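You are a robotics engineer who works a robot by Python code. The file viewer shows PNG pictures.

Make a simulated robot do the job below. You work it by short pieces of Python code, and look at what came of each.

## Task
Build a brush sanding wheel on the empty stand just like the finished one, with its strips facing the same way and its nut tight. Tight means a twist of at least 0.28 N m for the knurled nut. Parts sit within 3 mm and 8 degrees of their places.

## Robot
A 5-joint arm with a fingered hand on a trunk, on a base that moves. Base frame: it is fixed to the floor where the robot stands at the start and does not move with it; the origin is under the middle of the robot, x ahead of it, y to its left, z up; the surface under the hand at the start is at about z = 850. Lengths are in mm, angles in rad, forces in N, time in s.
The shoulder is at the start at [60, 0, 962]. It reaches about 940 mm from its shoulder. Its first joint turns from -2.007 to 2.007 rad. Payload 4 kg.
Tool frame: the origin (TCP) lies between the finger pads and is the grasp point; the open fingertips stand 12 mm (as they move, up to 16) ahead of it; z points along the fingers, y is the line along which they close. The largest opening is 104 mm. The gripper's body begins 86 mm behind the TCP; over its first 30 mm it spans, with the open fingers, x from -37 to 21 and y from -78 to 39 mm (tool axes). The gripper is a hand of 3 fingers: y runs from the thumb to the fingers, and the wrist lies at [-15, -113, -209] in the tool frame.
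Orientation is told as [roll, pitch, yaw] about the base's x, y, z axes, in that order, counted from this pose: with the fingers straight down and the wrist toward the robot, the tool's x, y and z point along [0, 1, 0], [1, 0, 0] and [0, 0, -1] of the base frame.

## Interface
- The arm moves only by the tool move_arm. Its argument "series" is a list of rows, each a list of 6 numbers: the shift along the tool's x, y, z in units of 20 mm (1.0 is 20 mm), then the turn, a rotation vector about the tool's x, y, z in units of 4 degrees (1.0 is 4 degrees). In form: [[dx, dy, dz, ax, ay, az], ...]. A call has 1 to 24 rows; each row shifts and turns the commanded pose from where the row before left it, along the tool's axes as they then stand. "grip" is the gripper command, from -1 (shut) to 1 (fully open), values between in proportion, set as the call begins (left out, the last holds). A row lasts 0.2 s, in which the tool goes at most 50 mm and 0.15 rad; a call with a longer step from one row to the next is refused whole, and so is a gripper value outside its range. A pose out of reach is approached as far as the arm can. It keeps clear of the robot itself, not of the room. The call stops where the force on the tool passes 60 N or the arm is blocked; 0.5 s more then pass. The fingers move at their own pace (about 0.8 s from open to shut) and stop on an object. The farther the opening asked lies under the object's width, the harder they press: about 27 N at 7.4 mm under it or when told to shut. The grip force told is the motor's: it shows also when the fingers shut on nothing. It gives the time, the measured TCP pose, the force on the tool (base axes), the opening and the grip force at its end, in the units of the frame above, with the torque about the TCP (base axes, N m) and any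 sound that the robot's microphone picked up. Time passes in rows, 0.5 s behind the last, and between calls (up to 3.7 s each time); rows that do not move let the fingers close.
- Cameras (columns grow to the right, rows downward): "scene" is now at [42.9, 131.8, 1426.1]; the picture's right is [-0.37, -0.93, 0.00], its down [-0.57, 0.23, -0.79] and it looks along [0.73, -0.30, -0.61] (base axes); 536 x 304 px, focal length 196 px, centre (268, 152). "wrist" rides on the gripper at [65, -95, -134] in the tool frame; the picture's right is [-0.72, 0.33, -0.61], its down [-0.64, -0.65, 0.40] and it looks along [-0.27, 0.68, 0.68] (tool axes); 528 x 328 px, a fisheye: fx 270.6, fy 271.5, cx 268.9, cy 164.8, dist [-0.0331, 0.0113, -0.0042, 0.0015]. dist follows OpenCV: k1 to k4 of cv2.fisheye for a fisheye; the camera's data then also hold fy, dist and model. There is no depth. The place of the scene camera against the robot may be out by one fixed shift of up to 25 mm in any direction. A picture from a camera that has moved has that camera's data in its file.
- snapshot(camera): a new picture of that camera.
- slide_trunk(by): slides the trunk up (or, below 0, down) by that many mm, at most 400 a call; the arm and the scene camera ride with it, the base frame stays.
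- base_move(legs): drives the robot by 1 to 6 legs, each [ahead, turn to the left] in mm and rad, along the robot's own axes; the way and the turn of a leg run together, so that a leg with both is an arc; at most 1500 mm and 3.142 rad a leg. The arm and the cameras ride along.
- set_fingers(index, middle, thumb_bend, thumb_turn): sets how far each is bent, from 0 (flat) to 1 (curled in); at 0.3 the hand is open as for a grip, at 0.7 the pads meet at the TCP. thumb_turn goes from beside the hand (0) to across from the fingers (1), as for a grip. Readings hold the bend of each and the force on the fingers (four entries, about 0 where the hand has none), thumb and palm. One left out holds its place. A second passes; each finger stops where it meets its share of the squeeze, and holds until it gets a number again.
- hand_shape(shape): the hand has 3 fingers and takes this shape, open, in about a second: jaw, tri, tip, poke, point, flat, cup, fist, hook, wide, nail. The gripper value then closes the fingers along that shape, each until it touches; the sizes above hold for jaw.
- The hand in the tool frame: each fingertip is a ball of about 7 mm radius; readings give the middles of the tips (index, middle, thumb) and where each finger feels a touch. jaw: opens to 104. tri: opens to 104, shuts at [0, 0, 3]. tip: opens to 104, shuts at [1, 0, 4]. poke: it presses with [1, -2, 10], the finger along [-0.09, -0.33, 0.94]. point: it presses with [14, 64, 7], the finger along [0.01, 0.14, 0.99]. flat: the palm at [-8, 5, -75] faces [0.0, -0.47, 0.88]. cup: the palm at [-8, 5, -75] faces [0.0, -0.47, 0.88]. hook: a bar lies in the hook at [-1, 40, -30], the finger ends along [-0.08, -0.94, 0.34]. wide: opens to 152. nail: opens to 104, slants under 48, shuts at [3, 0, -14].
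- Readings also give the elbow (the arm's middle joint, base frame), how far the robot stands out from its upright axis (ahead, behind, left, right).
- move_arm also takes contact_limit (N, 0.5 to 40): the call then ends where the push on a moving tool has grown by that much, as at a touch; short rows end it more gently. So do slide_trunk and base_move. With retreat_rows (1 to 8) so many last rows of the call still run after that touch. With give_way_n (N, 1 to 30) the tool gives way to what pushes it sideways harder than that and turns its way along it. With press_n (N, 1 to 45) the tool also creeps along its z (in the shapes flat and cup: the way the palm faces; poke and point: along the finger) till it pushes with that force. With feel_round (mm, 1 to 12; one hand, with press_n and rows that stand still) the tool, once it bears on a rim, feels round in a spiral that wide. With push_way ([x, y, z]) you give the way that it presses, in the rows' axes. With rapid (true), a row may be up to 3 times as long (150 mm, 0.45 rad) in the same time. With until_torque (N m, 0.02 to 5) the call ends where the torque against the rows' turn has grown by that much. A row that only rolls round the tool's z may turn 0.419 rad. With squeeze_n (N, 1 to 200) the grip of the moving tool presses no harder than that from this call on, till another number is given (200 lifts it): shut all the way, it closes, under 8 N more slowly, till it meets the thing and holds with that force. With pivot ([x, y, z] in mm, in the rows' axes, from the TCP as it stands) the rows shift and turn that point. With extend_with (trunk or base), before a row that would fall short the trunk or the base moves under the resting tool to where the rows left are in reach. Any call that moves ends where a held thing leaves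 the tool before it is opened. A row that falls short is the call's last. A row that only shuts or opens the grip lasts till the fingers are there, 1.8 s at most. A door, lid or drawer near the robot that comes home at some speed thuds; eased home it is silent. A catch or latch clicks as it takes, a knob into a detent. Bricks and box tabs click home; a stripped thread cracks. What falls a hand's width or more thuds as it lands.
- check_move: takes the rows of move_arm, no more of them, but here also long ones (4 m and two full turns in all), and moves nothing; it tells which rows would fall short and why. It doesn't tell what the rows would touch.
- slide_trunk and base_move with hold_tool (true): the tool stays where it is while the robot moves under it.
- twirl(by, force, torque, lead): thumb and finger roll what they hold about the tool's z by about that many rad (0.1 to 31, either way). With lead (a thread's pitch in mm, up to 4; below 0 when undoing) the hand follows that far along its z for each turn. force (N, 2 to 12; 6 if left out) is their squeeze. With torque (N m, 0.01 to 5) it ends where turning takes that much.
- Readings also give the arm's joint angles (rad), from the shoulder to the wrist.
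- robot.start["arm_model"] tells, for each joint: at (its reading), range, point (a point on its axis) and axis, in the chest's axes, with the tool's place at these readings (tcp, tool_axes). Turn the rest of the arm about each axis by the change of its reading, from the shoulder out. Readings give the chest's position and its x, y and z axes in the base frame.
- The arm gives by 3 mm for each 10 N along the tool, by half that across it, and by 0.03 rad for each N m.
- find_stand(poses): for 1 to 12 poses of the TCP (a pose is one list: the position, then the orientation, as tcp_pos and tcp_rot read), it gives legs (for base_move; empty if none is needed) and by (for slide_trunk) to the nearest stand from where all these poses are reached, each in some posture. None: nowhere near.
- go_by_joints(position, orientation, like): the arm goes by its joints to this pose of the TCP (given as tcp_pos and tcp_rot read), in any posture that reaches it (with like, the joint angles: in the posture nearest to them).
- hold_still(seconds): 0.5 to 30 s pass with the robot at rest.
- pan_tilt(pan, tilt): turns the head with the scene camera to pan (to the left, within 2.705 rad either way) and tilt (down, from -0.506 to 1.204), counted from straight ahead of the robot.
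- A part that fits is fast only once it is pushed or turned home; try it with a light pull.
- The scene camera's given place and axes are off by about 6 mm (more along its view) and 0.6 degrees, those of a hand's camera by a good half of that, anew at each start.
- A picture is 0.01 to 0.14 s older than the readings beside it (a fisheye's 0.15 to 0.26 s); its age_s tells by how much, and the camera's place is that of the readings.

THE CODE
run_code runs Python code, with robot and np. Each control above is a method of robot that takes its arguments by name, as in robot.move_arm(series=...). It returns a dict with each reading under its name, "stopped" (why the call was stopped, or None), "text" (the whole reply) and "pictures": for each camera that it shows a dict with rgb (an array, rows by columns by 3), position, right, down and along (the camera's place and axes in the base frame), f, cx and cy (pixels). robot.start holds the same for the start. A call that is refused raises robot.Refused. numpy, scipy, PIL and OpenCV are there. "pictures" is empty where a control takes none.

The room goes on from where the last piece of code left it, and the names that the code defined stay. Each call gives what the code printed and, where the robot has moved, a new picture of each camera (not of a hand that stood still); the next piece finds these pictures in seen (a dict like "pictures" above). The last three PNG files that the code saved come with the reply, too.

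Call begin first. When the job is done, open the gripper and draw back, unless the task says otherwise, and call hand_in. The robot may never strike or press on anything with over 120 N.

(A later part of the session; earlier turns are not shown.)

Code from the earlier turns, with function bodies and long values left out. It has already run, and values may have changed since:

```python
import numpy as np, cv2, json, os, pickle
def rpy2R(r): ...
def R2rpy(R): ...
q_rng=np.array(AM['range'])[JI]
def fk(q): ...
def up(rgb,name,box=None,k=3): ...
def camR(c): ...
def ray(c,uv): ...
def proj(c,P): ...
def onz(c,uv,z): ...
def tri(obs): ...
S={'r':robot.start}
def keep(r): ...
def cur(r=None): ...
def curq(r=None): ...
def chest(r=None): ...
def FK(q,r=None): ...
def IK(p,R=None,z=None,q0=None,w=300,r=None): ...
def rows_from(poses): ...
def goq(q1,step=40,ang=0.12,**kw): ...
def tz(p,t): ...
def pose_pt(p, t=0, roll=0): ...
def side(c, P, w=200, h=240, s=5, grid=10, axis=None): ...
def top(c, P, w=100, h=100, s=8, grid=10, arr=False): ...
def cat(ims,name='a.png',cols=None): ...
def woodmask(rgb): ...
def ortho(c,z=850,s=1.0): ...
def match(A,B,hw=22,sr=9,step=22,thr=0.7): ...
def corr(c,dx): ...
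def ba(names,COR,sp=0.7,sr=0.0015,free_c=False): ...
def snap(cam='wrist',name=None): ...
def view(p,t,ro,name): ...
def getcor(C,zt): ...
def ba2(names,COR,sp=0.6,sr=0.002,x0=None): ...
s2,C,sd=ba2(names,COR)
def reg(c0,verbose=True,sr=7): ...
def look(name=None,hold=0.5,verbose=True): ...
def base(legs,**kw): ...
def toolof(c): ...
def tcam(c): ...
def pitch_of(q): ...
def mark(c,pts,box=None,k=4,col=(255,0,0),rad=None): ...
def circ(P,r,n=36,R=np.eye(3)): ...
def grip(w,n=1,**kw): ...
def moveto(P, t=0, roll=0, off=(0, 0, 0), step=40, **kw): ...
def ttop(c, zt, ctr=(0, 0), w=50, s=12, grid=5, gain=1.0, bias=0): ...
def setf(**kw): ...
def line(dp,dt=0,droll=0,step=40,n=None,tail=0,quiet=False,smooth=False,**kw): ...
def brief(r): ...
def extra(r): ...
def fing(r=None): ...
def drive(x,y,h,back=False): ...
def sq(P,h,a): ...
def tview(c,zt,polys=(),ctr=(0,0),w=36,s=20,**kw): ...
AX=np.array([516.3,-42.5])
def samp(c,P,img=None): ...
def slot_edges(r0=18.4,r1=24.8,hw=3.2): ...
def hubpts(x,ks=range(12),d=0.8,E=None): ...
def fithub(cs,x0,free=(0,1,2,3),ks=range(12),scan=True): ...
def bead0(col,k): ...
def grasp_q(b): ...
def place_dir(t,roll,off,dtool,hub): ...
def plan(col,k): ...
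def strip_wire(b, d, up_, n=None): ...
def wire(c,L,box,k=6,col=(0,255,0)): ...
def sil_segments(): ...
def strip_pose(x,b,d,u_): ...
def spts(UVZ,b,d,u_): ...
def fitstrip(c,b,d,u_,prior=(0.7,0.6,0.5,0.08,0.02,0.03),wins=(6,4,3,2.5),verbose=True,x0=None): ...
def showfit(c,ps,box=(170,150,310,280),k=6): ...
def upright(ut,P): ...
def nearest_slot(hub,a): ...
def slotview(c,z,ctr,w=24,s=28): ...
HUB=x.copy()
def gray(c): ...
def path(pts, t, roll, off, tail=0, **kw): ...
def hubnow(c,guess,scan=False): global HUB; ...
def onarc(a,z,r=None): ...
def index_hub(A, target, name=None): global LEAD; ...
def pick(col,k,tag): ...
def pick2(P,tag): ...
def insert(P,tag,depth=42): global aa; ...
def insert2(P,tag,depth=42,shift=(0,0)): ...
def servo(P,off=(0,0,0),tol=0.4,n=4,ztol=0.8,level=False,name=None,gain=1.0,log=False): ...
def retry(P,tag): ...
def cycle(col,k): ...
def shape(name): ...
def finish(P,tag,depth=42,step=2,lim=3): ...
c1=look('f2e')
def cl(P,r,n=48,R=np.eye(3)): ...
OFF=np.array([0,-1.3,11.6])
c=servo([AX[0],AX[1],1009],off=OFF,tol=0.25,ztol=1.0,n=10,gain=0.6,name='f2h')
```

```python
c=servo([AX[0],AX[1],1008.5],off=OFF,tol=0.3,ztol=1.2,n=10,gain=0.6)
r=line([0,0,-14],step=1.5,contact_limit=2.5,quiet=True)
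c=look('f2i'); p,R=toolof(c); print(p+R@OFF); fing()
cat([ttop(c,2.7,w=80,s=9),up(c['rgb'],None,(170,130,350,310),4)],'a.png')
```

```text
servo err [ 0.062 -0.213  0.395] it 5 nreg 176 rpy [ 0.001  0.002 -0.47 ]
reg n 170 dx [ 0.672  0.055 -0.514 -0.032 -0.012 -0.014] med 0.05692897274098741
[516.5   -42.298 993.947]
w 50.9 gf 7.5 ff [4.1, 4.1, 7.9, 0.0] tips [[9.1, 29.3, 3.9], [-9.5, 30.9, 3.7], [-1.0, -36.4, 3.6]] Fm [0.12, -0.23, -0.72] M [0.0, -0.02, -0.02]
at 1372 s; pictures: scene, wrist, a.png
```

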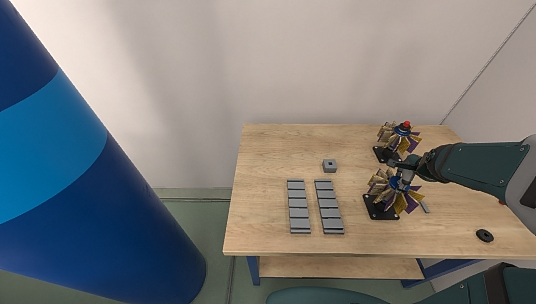

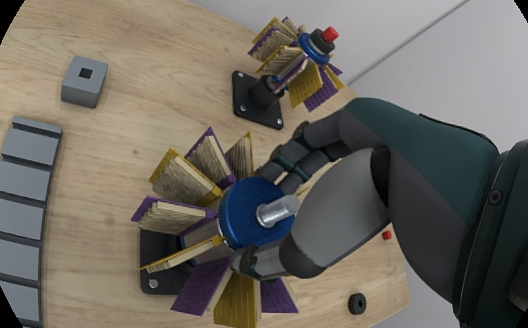

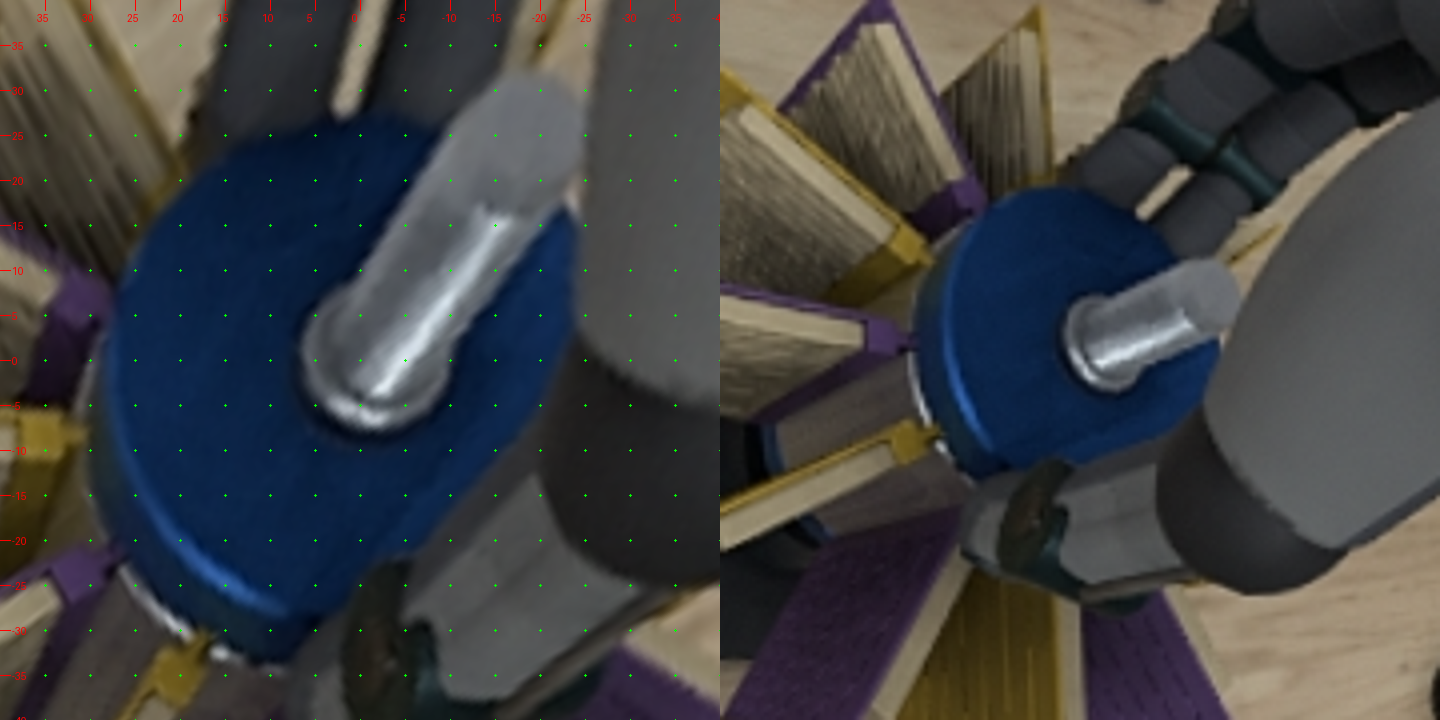

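```python
grip(68,n=3); fing()
line([0,0,70],step=12,contact_limit=4,quiet=True)
c=look('f2j')
moveto([AX[0]+10,AX[1]-70,1085],step=20,smooth=True,quiet=True)
c2=look('f2k')
cat([side(c,[AX[0],AX[1],1005],110,90,6,grid=5),top(c2,[AX[0],AX[1],1001.9],90,90,6)],'a.png')
```

```text
w 69.2 gf 0.1 ff [0.0, 0.0, 0.0, 0.0] tips [[8.8, 40.7, 4.4], [-10.0, 41.2, 4.2], [1.1, -42.0, 3.4]] Fm [-0.19, -0.04, -0.2] M [-0.03, 0.02, -0.03]
reg n 220 dx [ 0.314 -1.011 -0.016 -0.048 -0.165 -0.01 ] med 0.06584855860779724
reg n 240 dx [ 0.939  0.531  0.101 -0.203 -0.186  0.145] med 0.06765105063925603
at 1379 s; pictures: scene, wrist, a.png
```

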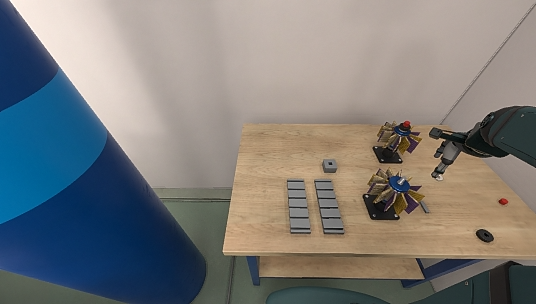

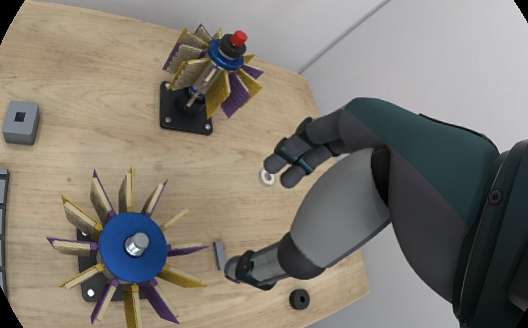

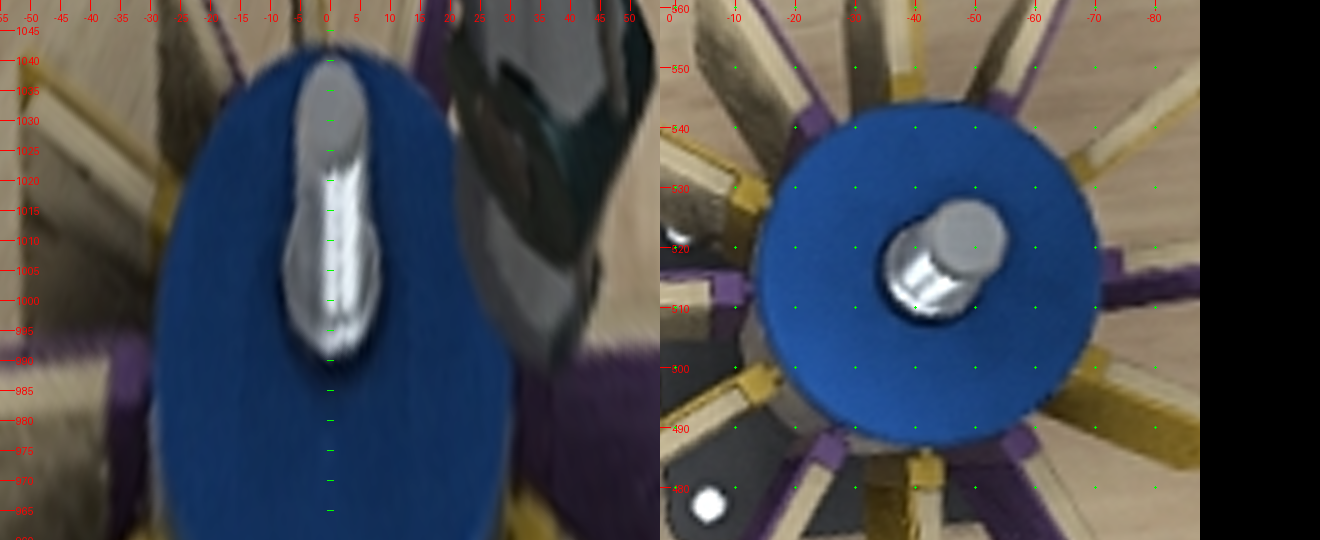

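```python
moveto([600,-300,1090],step=30,smooth=True,quiet=True)
c0=look('wa0')
moveto([640,-345,960],step=25,smooth=True,quiet=True)
c=look('wa1')
cat([top(c,[680,-318.3,855],60,60,10,grid=5),top(c0,[535,-218,856],80,80,7.5),top(c,[535,-218,856],80,80,7.5)],'a.png')
```

```text
reg n 358 dx [ 1.165 -0.772  0.481 -0.172 -0.191  0.163] med 0.08753326472071876
reg n 215 dx [-0.689 -1.471  0.296 -0.155 -0.216  0.233] med 0.06572963932649145
at 1385 s; pictures: scene, wrist, a.png
```

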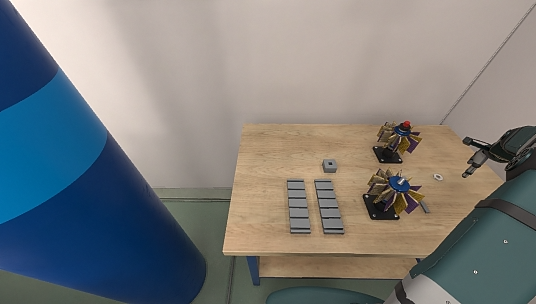

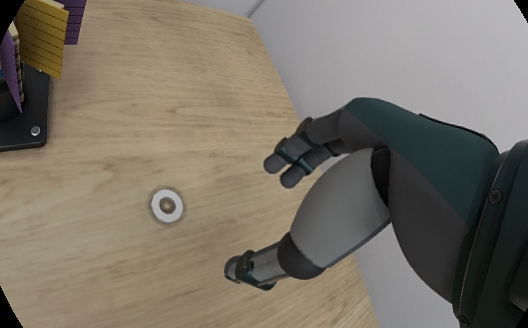

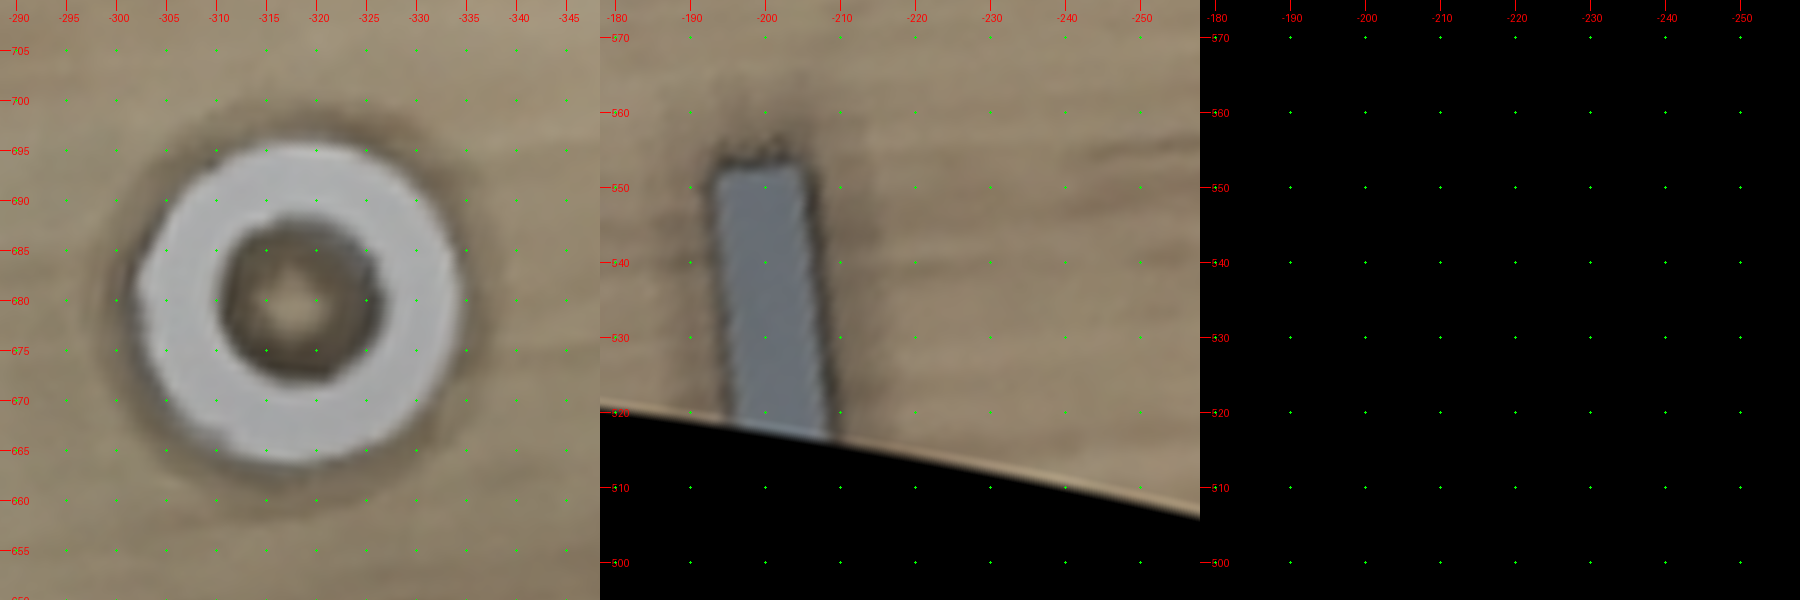

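```python
ims=[];nm=[]
for k in C:
    c=C[k]
    try: uv=proj(c,np.array([[525,-205,856.]]))[0]
    except Exception: continue
    if 20<uv[0]<250 and 20<uv[1]<310 and c['rgb'].shape[0]==328: nm.append(k)
print(nm)
sel=nm[:4]+nm[len(nm)//2:len(nm)//2+2]+['fin1','f2k']
print(sel)
cat([top(C[k],[525,-208,858],90,90,4.5) for k in sel],'a.png',4)
```

```text
['c0', 'c4', 'd5', 'h7', 'h8', 'hb8', 'hb14', 's0f', 's0g', 's0h', 's0i', 's0j', 's0l', 's0m', 'i1', 's1d', 'tp1x', 'tp1d', 'tp1e', 'tp1f', 'tp1g', 'tp1i', 'ty1x', 'ty1d', 'tp2x', 'tp2d', 'tp2e', 'tp2f', 'tp2g', 'tp2i', 'ty2x', 'ty2d', 'ty2i', 'tp3x', 'tp3d', 'tp3e', 'tp3f', 'tp3g', 'tp3i', 'ty3x', 'ty3d', 'ty3i', 'tp4x', 'tp4d', 'tp4e', 'tp4f', 'tp4g', 'tp4i', 'ty4x', 'ty4d', 'ty4i', 'tp5x', 'tp5d', 'tp5e', 'tp5f', 'tp5g', 'tp5i', 'ty5x', 'ty5d', 'ty5i', 'fin1', 'f2k']
['c0', 'c4', 'd5', 'h7', 'ty2d', 'ty2i', 'fin1', 'f2k']
at 1385 s; pictures: a.png
```

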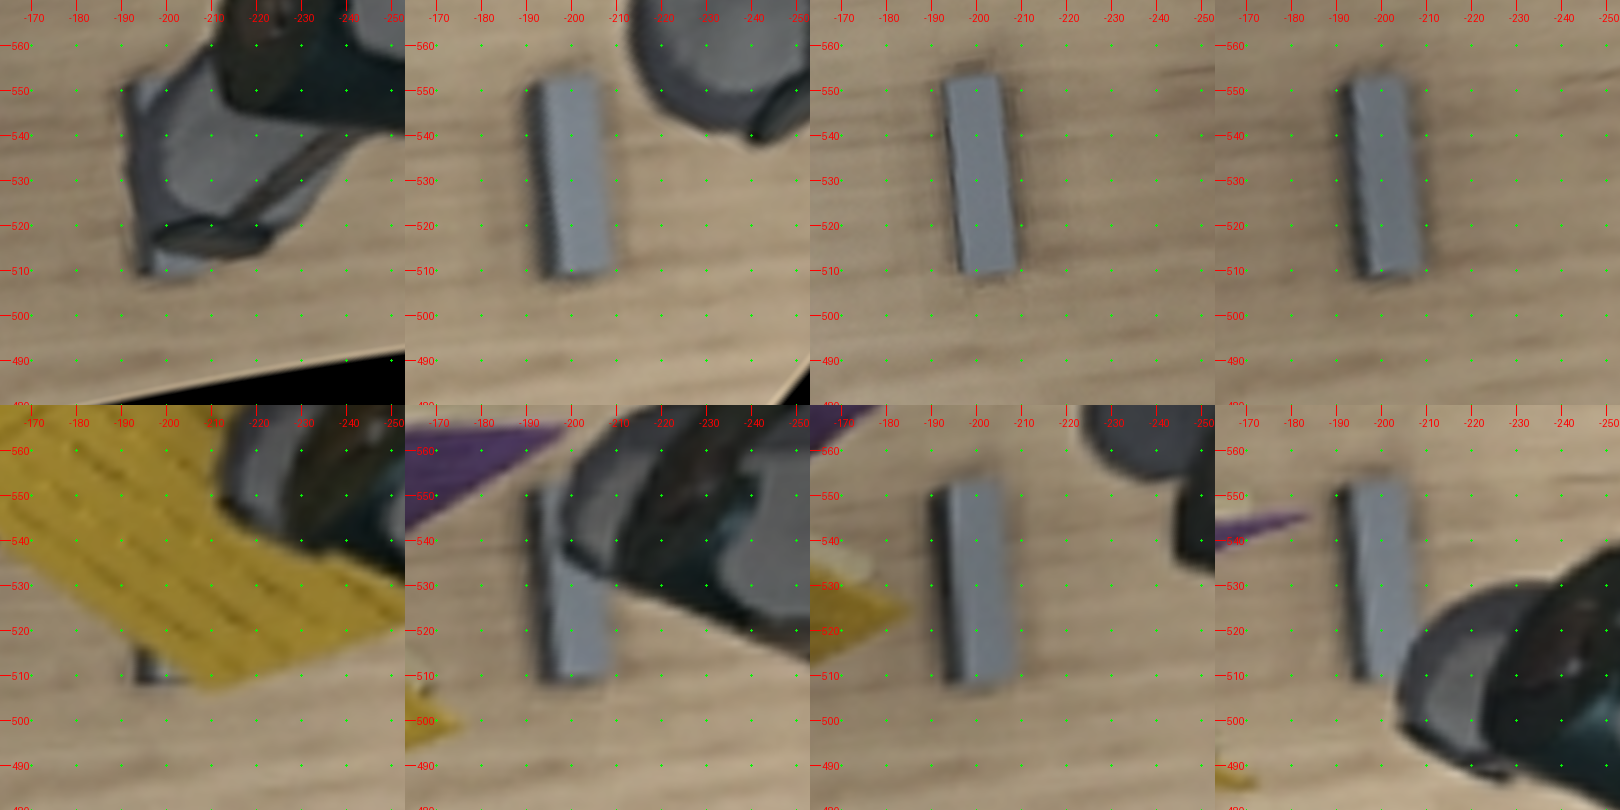

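```python
WA=np.array([679.8,-318.2,855])
keep(robot.hand_shape(shape='nail')); keep(robot.hold_still(seconds=1.5)); fing()
grip(42,n=5); keep(robot.hold_still(seconds=1)); fing(); print(S['r']['text'])
c=look('wa2')
```

```text
w 91.3 gf 0.1 ff [0.0, 0.0, 0.0, 0.0] tips [[-0.3, 59.1, 1.4], [-8.8, -3.7, -47.3], [-0.2, -59.7, 0.8]] Fm [-0.01, -0.12, -0.15] M [-0.01, 0.0, 0.0]
w 42.9 gf 0.0 ff [0.0, 0.0, 0.0, 0.0] tips [[1.6, 29.0, -14.3], [-8.8, -3.7, -47.3], [0.7, -28.9, -15.5]] Fm [0.13, -0.19, -0.08] M [0.01, 0.03, 0.02]
time_s: 1390.6
tcp_pos: [639.8, -345.0, 959.9]
tcp_rot: [0.005, 0.003, -0.786]
contact_force: [0.6, 0.6, 0.0]
mean force: [0.13, -0.19, -0.08]
moment: [0.01, 0.03, 0.02]
gripper_width: 42.9
gripper_force: 0.0
shape: nail
bend: [0.63, 0.93, 0.42, 1.0]
finger forces: [0.0, 0.0, 0.0, 0.0, 0.0, 0.0]
fingertips: [[1.6, 29.0, -14.3], [-8.8, -3.7, -47.3], [0.7, -28.9, -15.5]]
joint angles: [0.784, 0.731, 0.0, 1.314, 0.0, 0.45, 0.005]
elbow: [315.5, -40.6, 1296.8]
trunk travel left (down, up): [-584.0, 406.0]
robot x, y, heading: [70.6, 133.0, 0.003]
stands out: [621.0, 286.0, 326.0, 536.0]
chest position: [72.2, 135.8, 1070.3]
chest axes: [[1.0, 0.0031, 0.0], [-0.0031, 1.0, 0.0001], [0.0, -0.0001, 1.0]]
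head pan, tilt: [0.101, 0.801]
reg n 227 dx [-0.716 -1.429  0.275 -0.123 -0.209  0.248] med 0.06329133110062912
at 1391 s; pictures: scene, wrist
```

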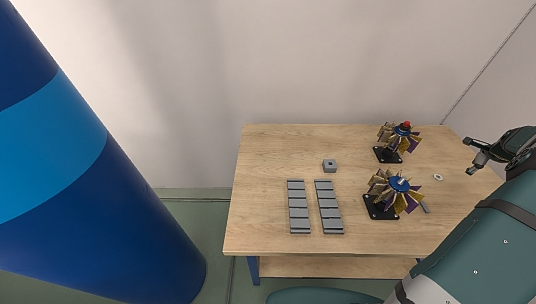

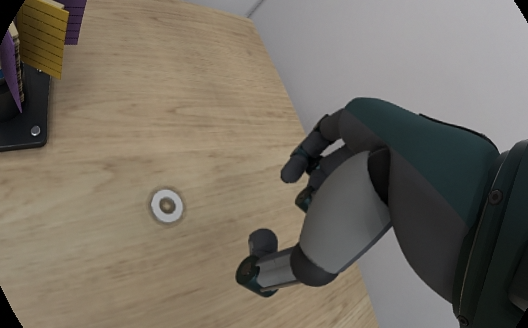

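```python
T=[]
for i in range(6):
    keep(robot.hold_still(seconds=0.5)); T.append(S['r']['fingertips'])
print(np.mean(T,0))
NO=np.array([1.8,0,-7.5])
moveto([WA[0],WA[1],880],off=NO,step=20,smooth=True,quiet=True)
line([0,0,-16],step=5,contact_limit=3,quiet=True)
c=servo([WA[0],WA[1],861],off=NO,tol=0.3,ztol=1.0,n=8,gain=0.6,name='wa3'); fing()
p,R=toolof(c); print(R.T@(WA-p))
cat([ttop(c,-14.5,w=80,s=9),wire(c,[cl(WA,16),cl(WA,8.25)],(190,130,370,310),4)],'a.png')
```

```text
[[  1.6  29.  -14.3]
 [ -8.8  -3.7 -47.3]
 [  0.7 -28.9 -15.5]]
servo err [ 0.093 -0.083 -0.061] it 7 nreg 56 rpy [-0.001 -0.001 -0.717]
w 42.9 gf 0.1 ff [0.0, 0.1, 0.0, 0.0] tips [[1.6, 29.0, -14.3], [-8.8, -3.7, -47.3], [0.7, -28.9, -15.5]] Fm [0.05, 0.45, 0.14] M [0.02, -0.03, -0.01]
[ 1.807  0.117 -1.439]
at 1405 s; pictures: scene, wrist, a.png
```

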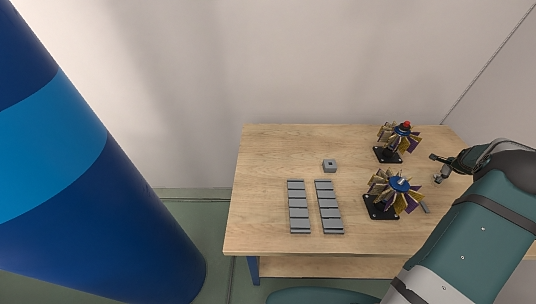

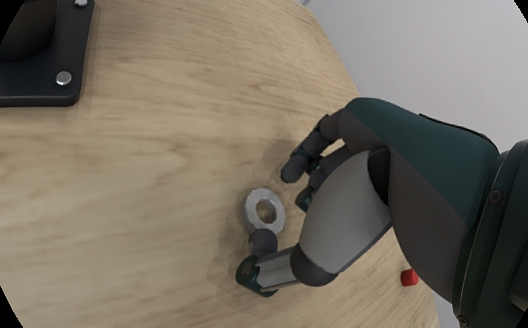

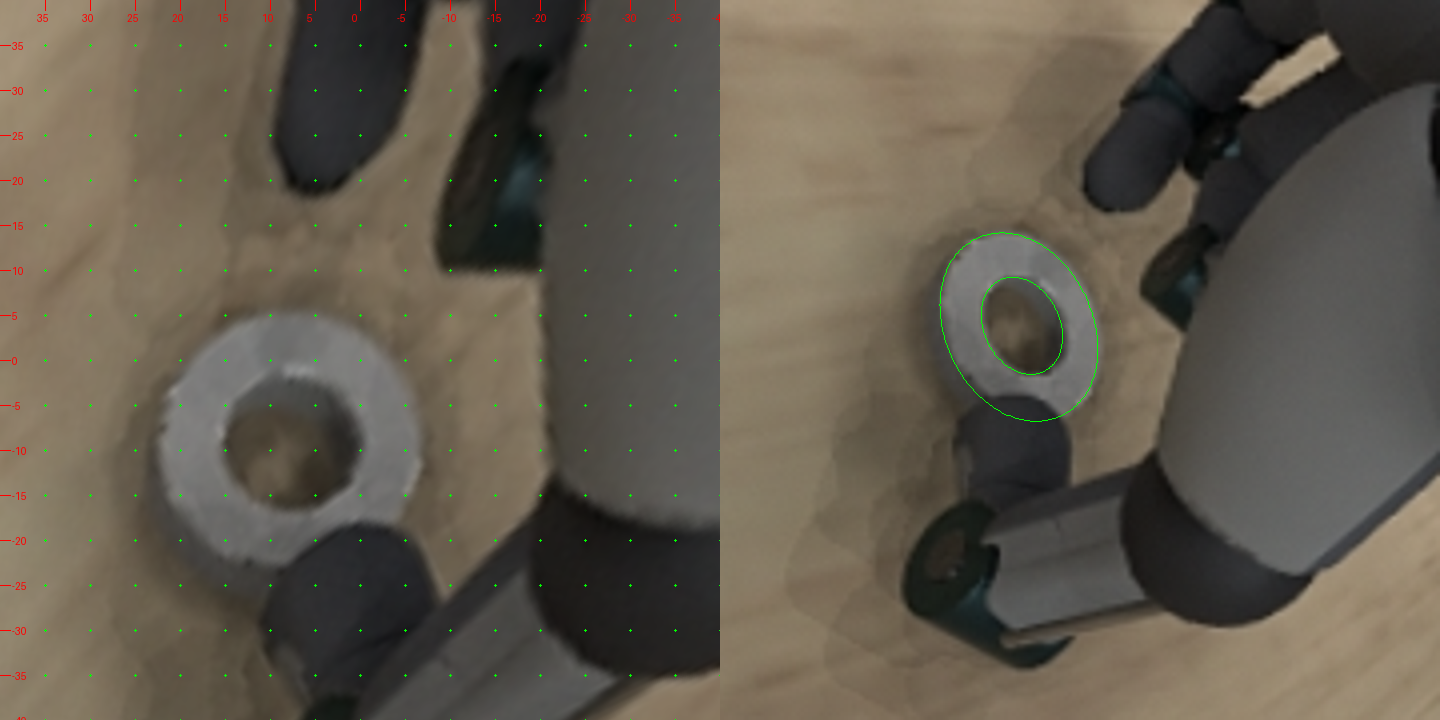

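```python
r=line([0,0,-6],step=2,contact_limit=2,quiet=True)
c=servo([WA[0],WA[1],854.5],off=NO,tol=0.35,ztol=1.0,n=6,gain=0.6)
r=keep(robot.move_arm(series=[[0]*6]*8,press_n=3)); brief(r); extra(r)
c=look('wa4'); p,R=toolof(c); print(p,R.T@(WA-p)); fing()
cat([ttop(c,(R.T@(WA-p))[2],w=80,s=9),wire(c,[cl(WA,16),cl(WA,8.25)],(190,130,370,310),4)],'a.png')
```

```text
servo err [-0.071  0.061 -0.436] it 0 nreg 56 rpy [-0.002 -0.001 -0.717]
t 1408.3 pos [678.9, -321.0, 844.7] rot [-0.001, -0.006, -0.715] F [1.1, 0.1, 2.8] M [-0.01, -0.02, -0.02] w 42.9 gf 0.0 stop 
reg n 58 dx [ 0.079 -1.352 -0.446 -0.12  -0.058  0.014] med 0.046983529112168305
[ 679.323 -319.922  843.538] [  1.601  -0.702 -11.468]
w 42.3 gf 0.0 ff [3.5, 0.0, 0.0, 0.0] tips [[1.3, 27.6, -13.9], [-8.8, -3.7, -47.3], [1.2, -29.8, -14.8]] Fm [0.22, -0.38, 3.2] M [-0.03, -0.02, -0.01]
at 1409 s; pictures: scene, wrist, a.png
```

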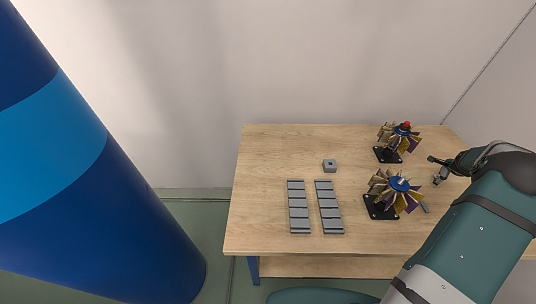

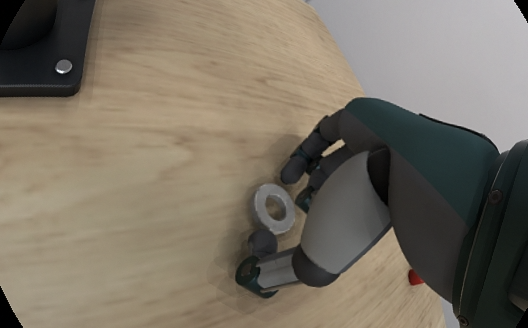

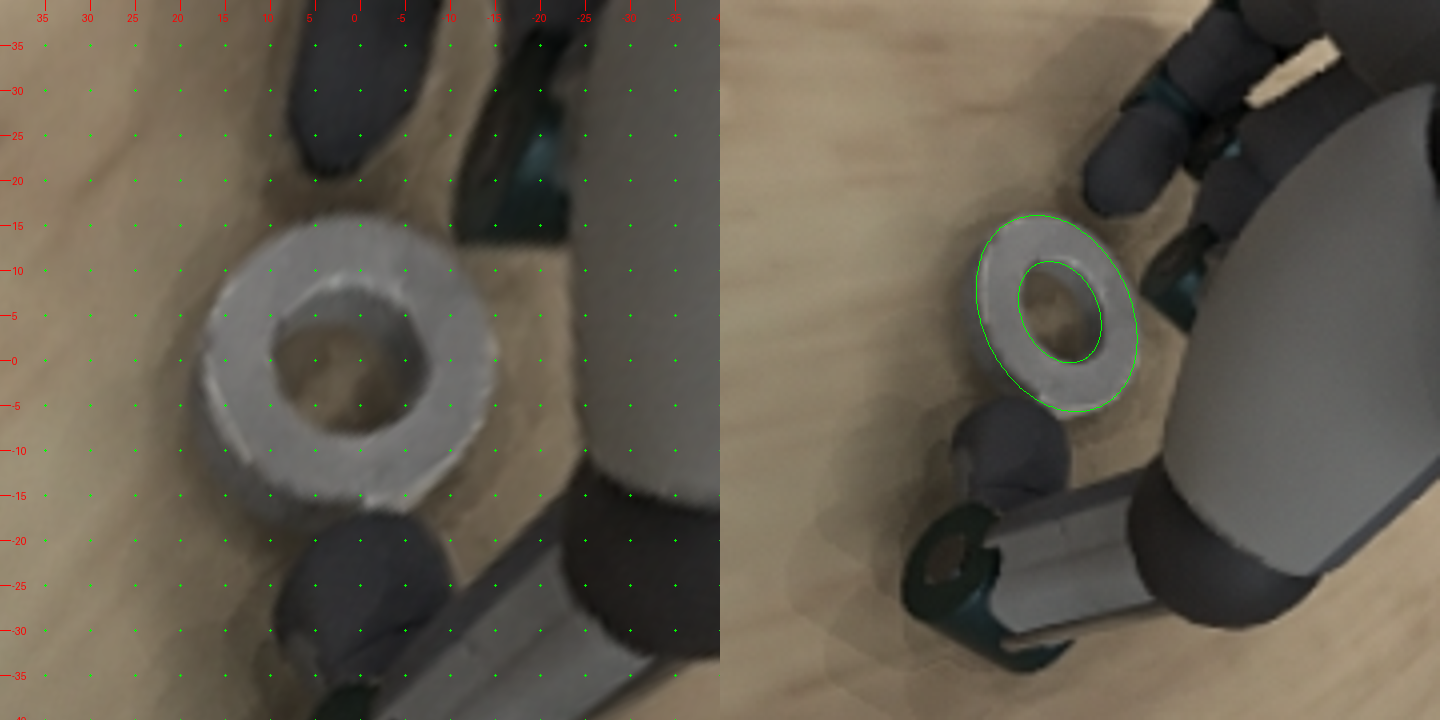

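```python
line([0,0,2.5],quiet=True)
moveto([WA[0],WA[1],853.5],t=0.014,off=NO,quiet=True)
c=servo([WA[0]+0.1,WA[1]-0.5,853.5],off=NO,tol=0.3,ztol=1.0,n=8,gain=0.6)
r=keep(robot.move_arm(series=[[0]*6]*8,press_n=3)); fing()
r=keep(robot.move_arm(series=[[0]*6]*8,press_n=3,grip=-1,squeeze_n=5)); fing(); extra(r)
c1=look('wa5'); p,R=toolof(c1); print(p)
line([0,0,16],step=8,quiet=True); c=look('wa6'); fing()
cat([ttop(c1,-11.7,w=60,s=12),ttop(c,-11.7,w=60,s=12)],'a.png')
```

```text
servo err [-0.126 -0.383 -0.239] it 8 nreg 51 rpy [-0.001 -0.013 -0.716]
w 42.6 gf 0.0 ff [0.8, 0.0, 1.8, 0.0] tips [[0.8, 26.8, -14.4], [-8.8, -3.7, -47.3], [1.2, -29.8, -14.8]] Fm [-0.3, 0.34, 1.78] M [0.0, 0.06, 0.02]
w 27.7 gf 4.6 ff [5.5, 0.0, 6.6, 0.0] tips [[1.7, 20.0, -13.9], [-9.6, -5.1, -55.2], [1.7, -21.8, -15.5]] Fm [-0.26, -0.11, 2.67] M [0.07, 0.06, 0.04]
reg n 56 dx [-0.265 -0.448  0.859 -0.012 -0.102  0.044] med 0.05087129995462191
[ 678.864 -319.817  842.886]
reg n 60 dx [-0.285 -0.838 -0.37  -0.128 -0.305  0.189] med 0.047546450530518314
w 26.7 gf 4.8 ff [3.9, 0.1, 3.5, 0.0] tips [[1.7, 20.0, -13.9], [-8.7, -4.1, -56.4], [1.7, -21.8, -15.5]] Fm [0.01, -0.05, -0.39] M [0.0, -0.02, -0.02]
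at 1424 s; pictures: scene, wrist, a.png
```

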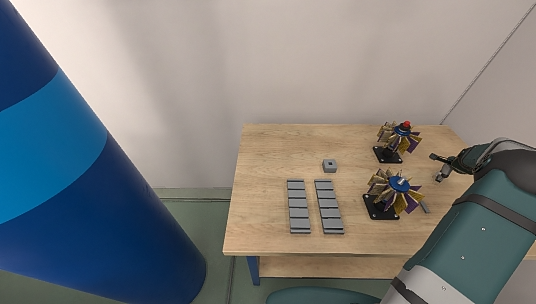

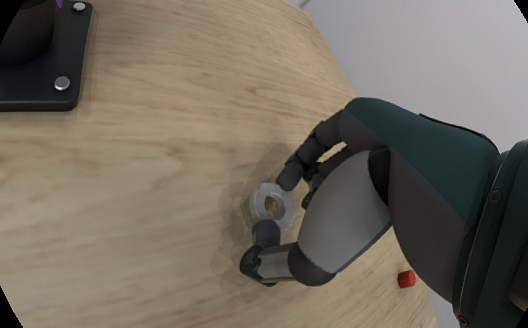

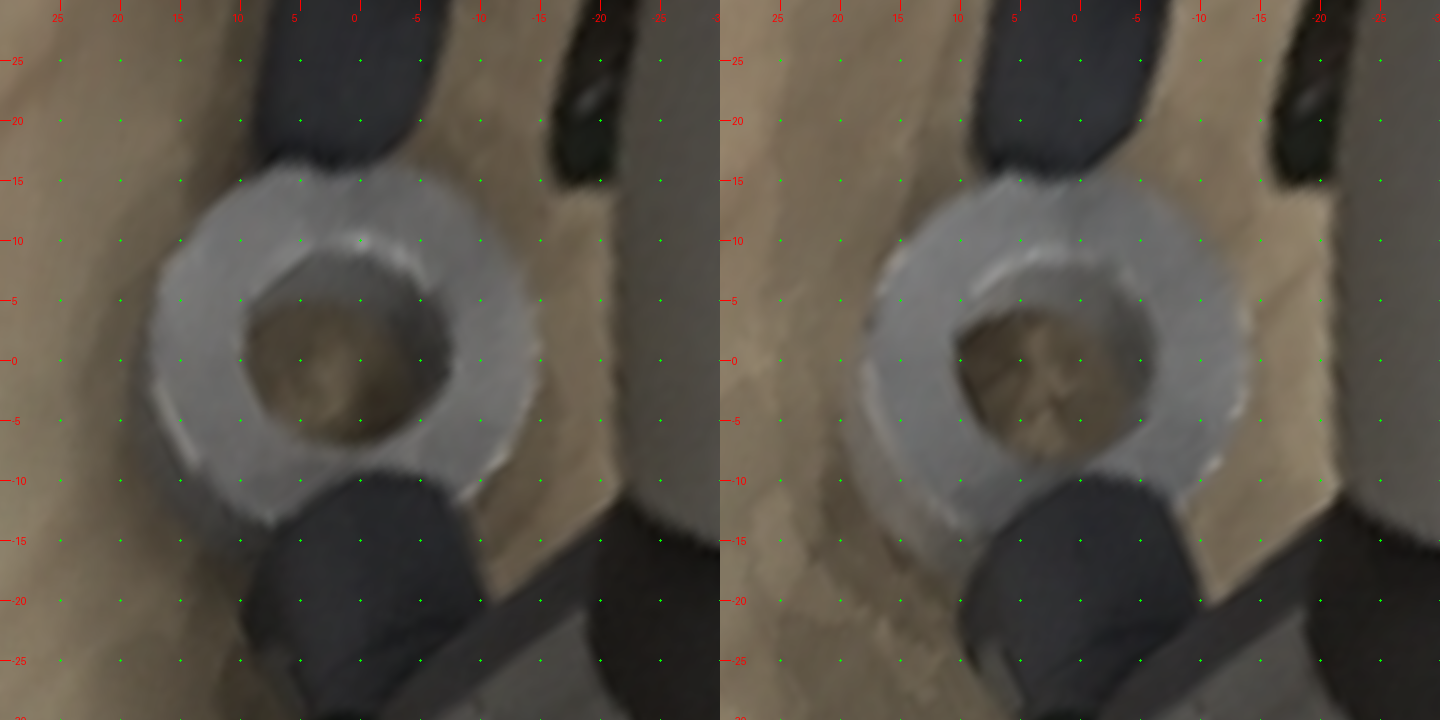

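```python
keep(robot.hold_still(seconds=4)); c1=look('wa7'); fing()
keep(robot.hold_still(seconds=6)); c2=look('wa8'); fing()
cat([ttop(k,-10.5,w=50,s=12,gain=1.6) for k in (c,c1,c2)],'a.png')
```

```text
reg n 60 dx [-0.141 -0.837 -0.341 -0.132 -0.323  0.195] med 0.04690138022937162
w 27.5 gf 5.2 ff [5.1, 0.0, 4.9, 0.0] tips [[1.7, 20.0, -13.9], [-8.5, -3.0, -57.3], [1.7, -21.8, -15.5]] Fm [0.11, 0.05, 0.17] M [0.03, -0.01, 0.03]
reg n 59 dx [-0.215 -0.848 -0.34  -0.131 -0.302  0.173] med 0.05134561635762224
w 27.2 gf 4.8 ff [4.0, 0.0, 4.1, 0.1] tips [[3.0, 20.0, -14.0], [-8.5, -3.0, -57.3], [0.8, -22.2, -15.6]] Fm [0.27, 0.02, 0.06] M [-0.01, -0.01, 0.0]
at 1435 s; pictures: scene, wrist, a.png
```

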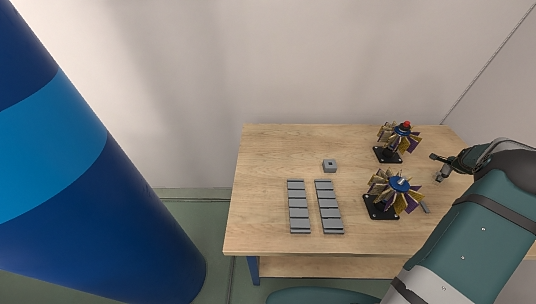

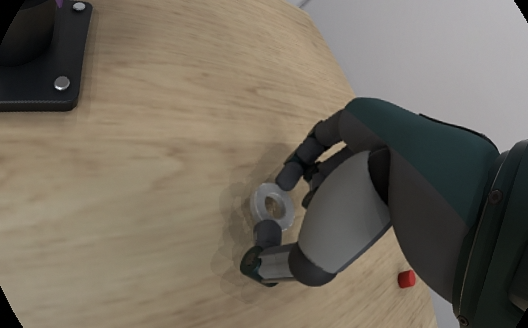

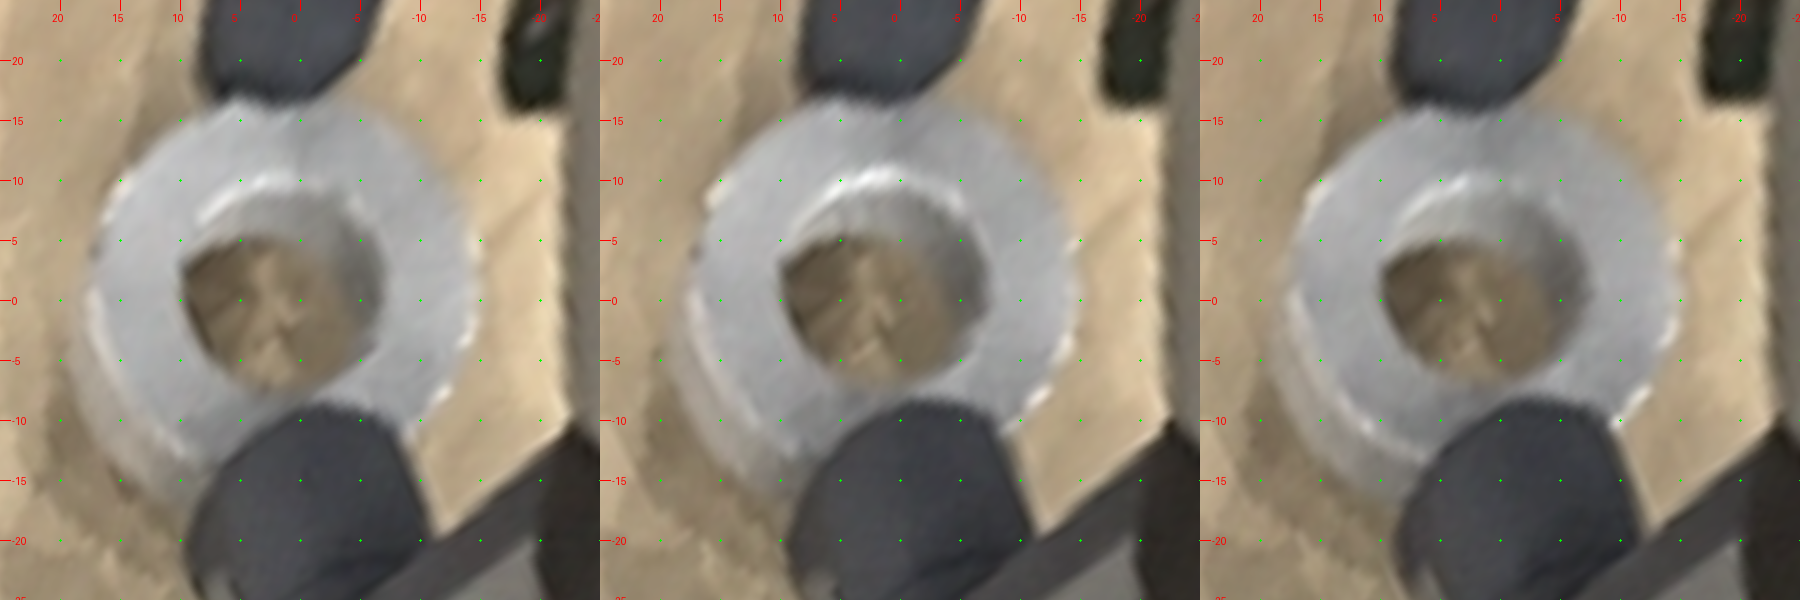

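```python
WO=np.array([1.2,1.0,-6.0])
line([0,0,40],step=8,quiet=True)
moveto([640,-280,1085],t=0.014,step=22,smooth=True,quiet=True); fing()
moveto([AX[0],AX[1],1062],t=0.014,off=WO,step=22,smooth=True,quiet=True); fing()
c=look('wa9')
cat([ttop(c,-10.5,w=50,s=14,gain=1.3),up(c['rgb'],None,(170,130,350,310),4)],'a.png')
```

```text
w 25.6 gf 3.3 ff [4.4, 0.0, 4.0, 0.0] tips [[3.1, 20.1, -12.7], [-9.4, -4.4, -54.1], [1.6, -22.5, -15.2]] Fm None M [-0.04, 0.01, -0.05]
w 25.6 gf 2.4 ff [4.3, 0.0, 4.1, 0.1] tips [[3.1, 20.1, -12.7], [-9.4, -4.4, -54.1], [1.6, -22.5, -15.2]] Fm None M [-0.06, -0.01, -0.02]
reg n 197 dx [ 0.994  0.153  0.699 -0.043 -0.118 -0.038] med 0.06938860073505637
at 1444 s; pictures: scene, wrist, a.png
```

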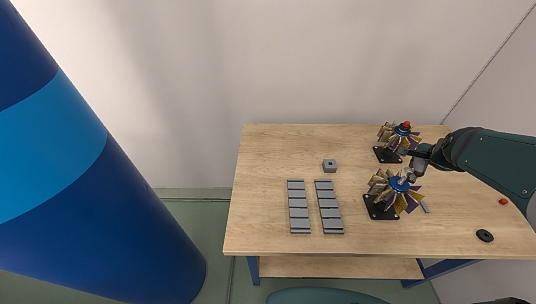

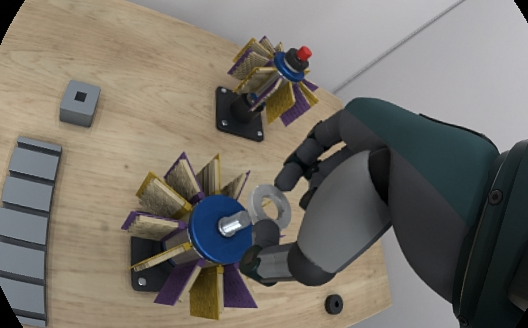

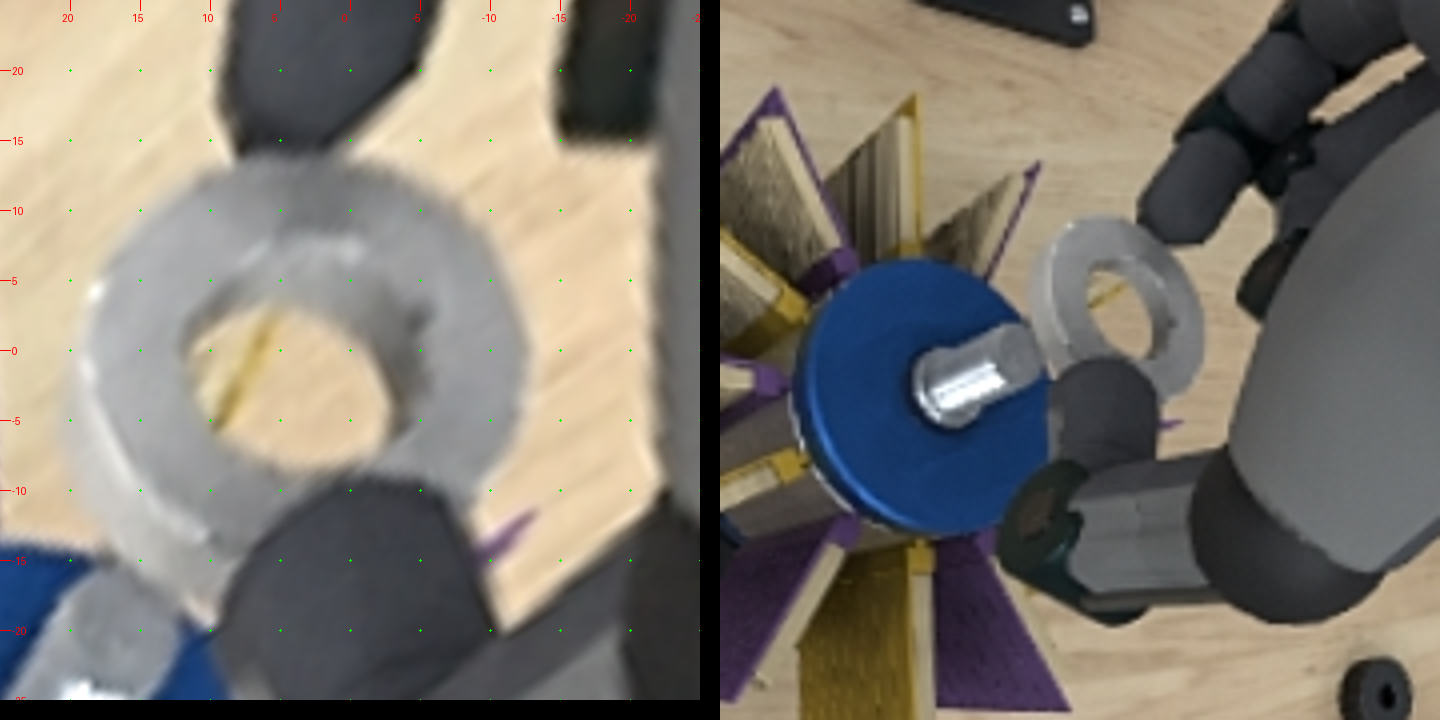

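```python
WO=np.array([1.4,0.8,-2.7])
p,R=toolof(c); e=np.array([AX[0],AX[1],1035.5])-(p+R@WO); print(e)
line(e,step=6,smooth=True,quiet=True)
c=look('wa10',hold=0); p,R=toolof(c); e=np.array([AX[0],AX[1],1035.5])-(p+R@WO); print(e); fing()
cat([ttop(c,-7,w=50,s=14,gain=1.3),up(c['rgb'],None,(170,130,350,310),4)],'a.png')
```

```text
[  2.379   0.376 -22.382]
reg n 177 dx [ 2.187 -1.004 -0.546 -0.083 -0.161 -0.073] med 0.0615271730937188
[-0.219 -0.007 -1.729]
w 25.6 gf 2.7 ff [4.3, 0.0, 4.0, 0.0] tips [[3.1, 20.1, -12.7], [-9.4, -4.4, -54.1], [1.6, -22.5, -15.2]] Fm None M [-0.02, 0.02, 0.01]
at 1446 s; pictures: scene, wrist, a.png
```

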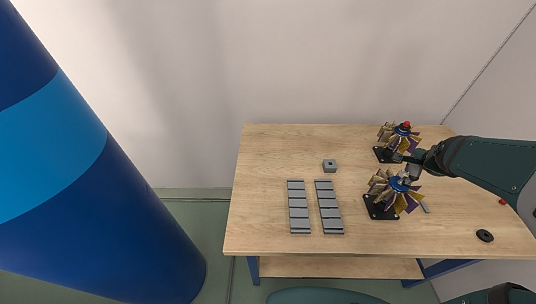

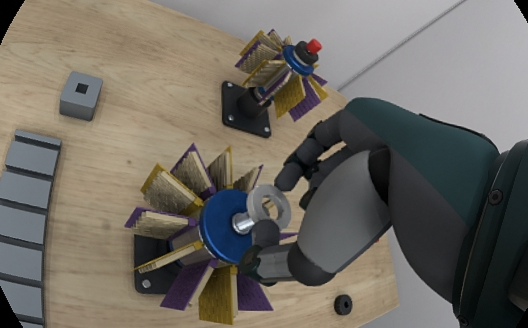

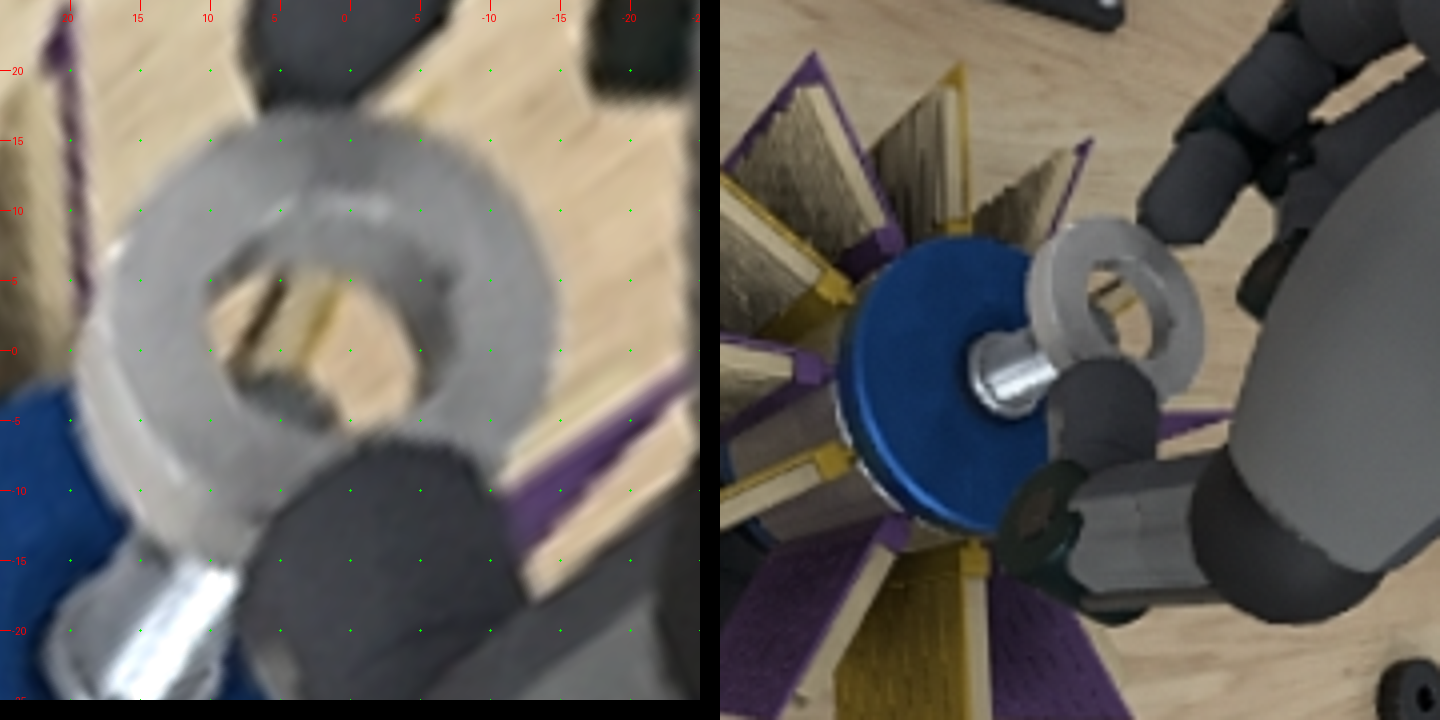

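```python
c=look(verbose=False); p,R=toolof(c); e=np.array([AX[0],AX[1],1035.5])-(p+R@WO); print(e)
if np.hypot(*e[:2])>0.8: line([e[0],e[1],0],quiet=True)
r=line([0,0,-13],step=2,contact_limit=1.5,quiet=True)
c=look('wa11'); p,R=toolof(c); print(p+R@WO); fing()
cat([tview(c,-7,[cl([AX[0],AX[1],(p+R@[0,0,-7])[2]],6)],w=50,s=14,gain=1.3),up(c['rgb'],None,(170,130,350,310),4)],'a.png')
```

```text
[-0.149  0.106 -0.586]
reg n 173 dx [-0.135 -0.99  -0.168 -0.244 -0.09  -0.148] med 0.06131882239890273
[ 517.02   -42.293 1022.487]
w 25.6 gf 3.1 ff [4.2, 0.0, 4.0, 0.1] tips [[2.9, 18.7, -13.1], [-9.4, -4.4, -54.1], [1.6, -22.5, -15.2]] Fm [-0.44, 0.3, 0.16] M [-0.02, 0.0, 0.0]
at 1449 s; pictures: scene, wrist, a.png
```

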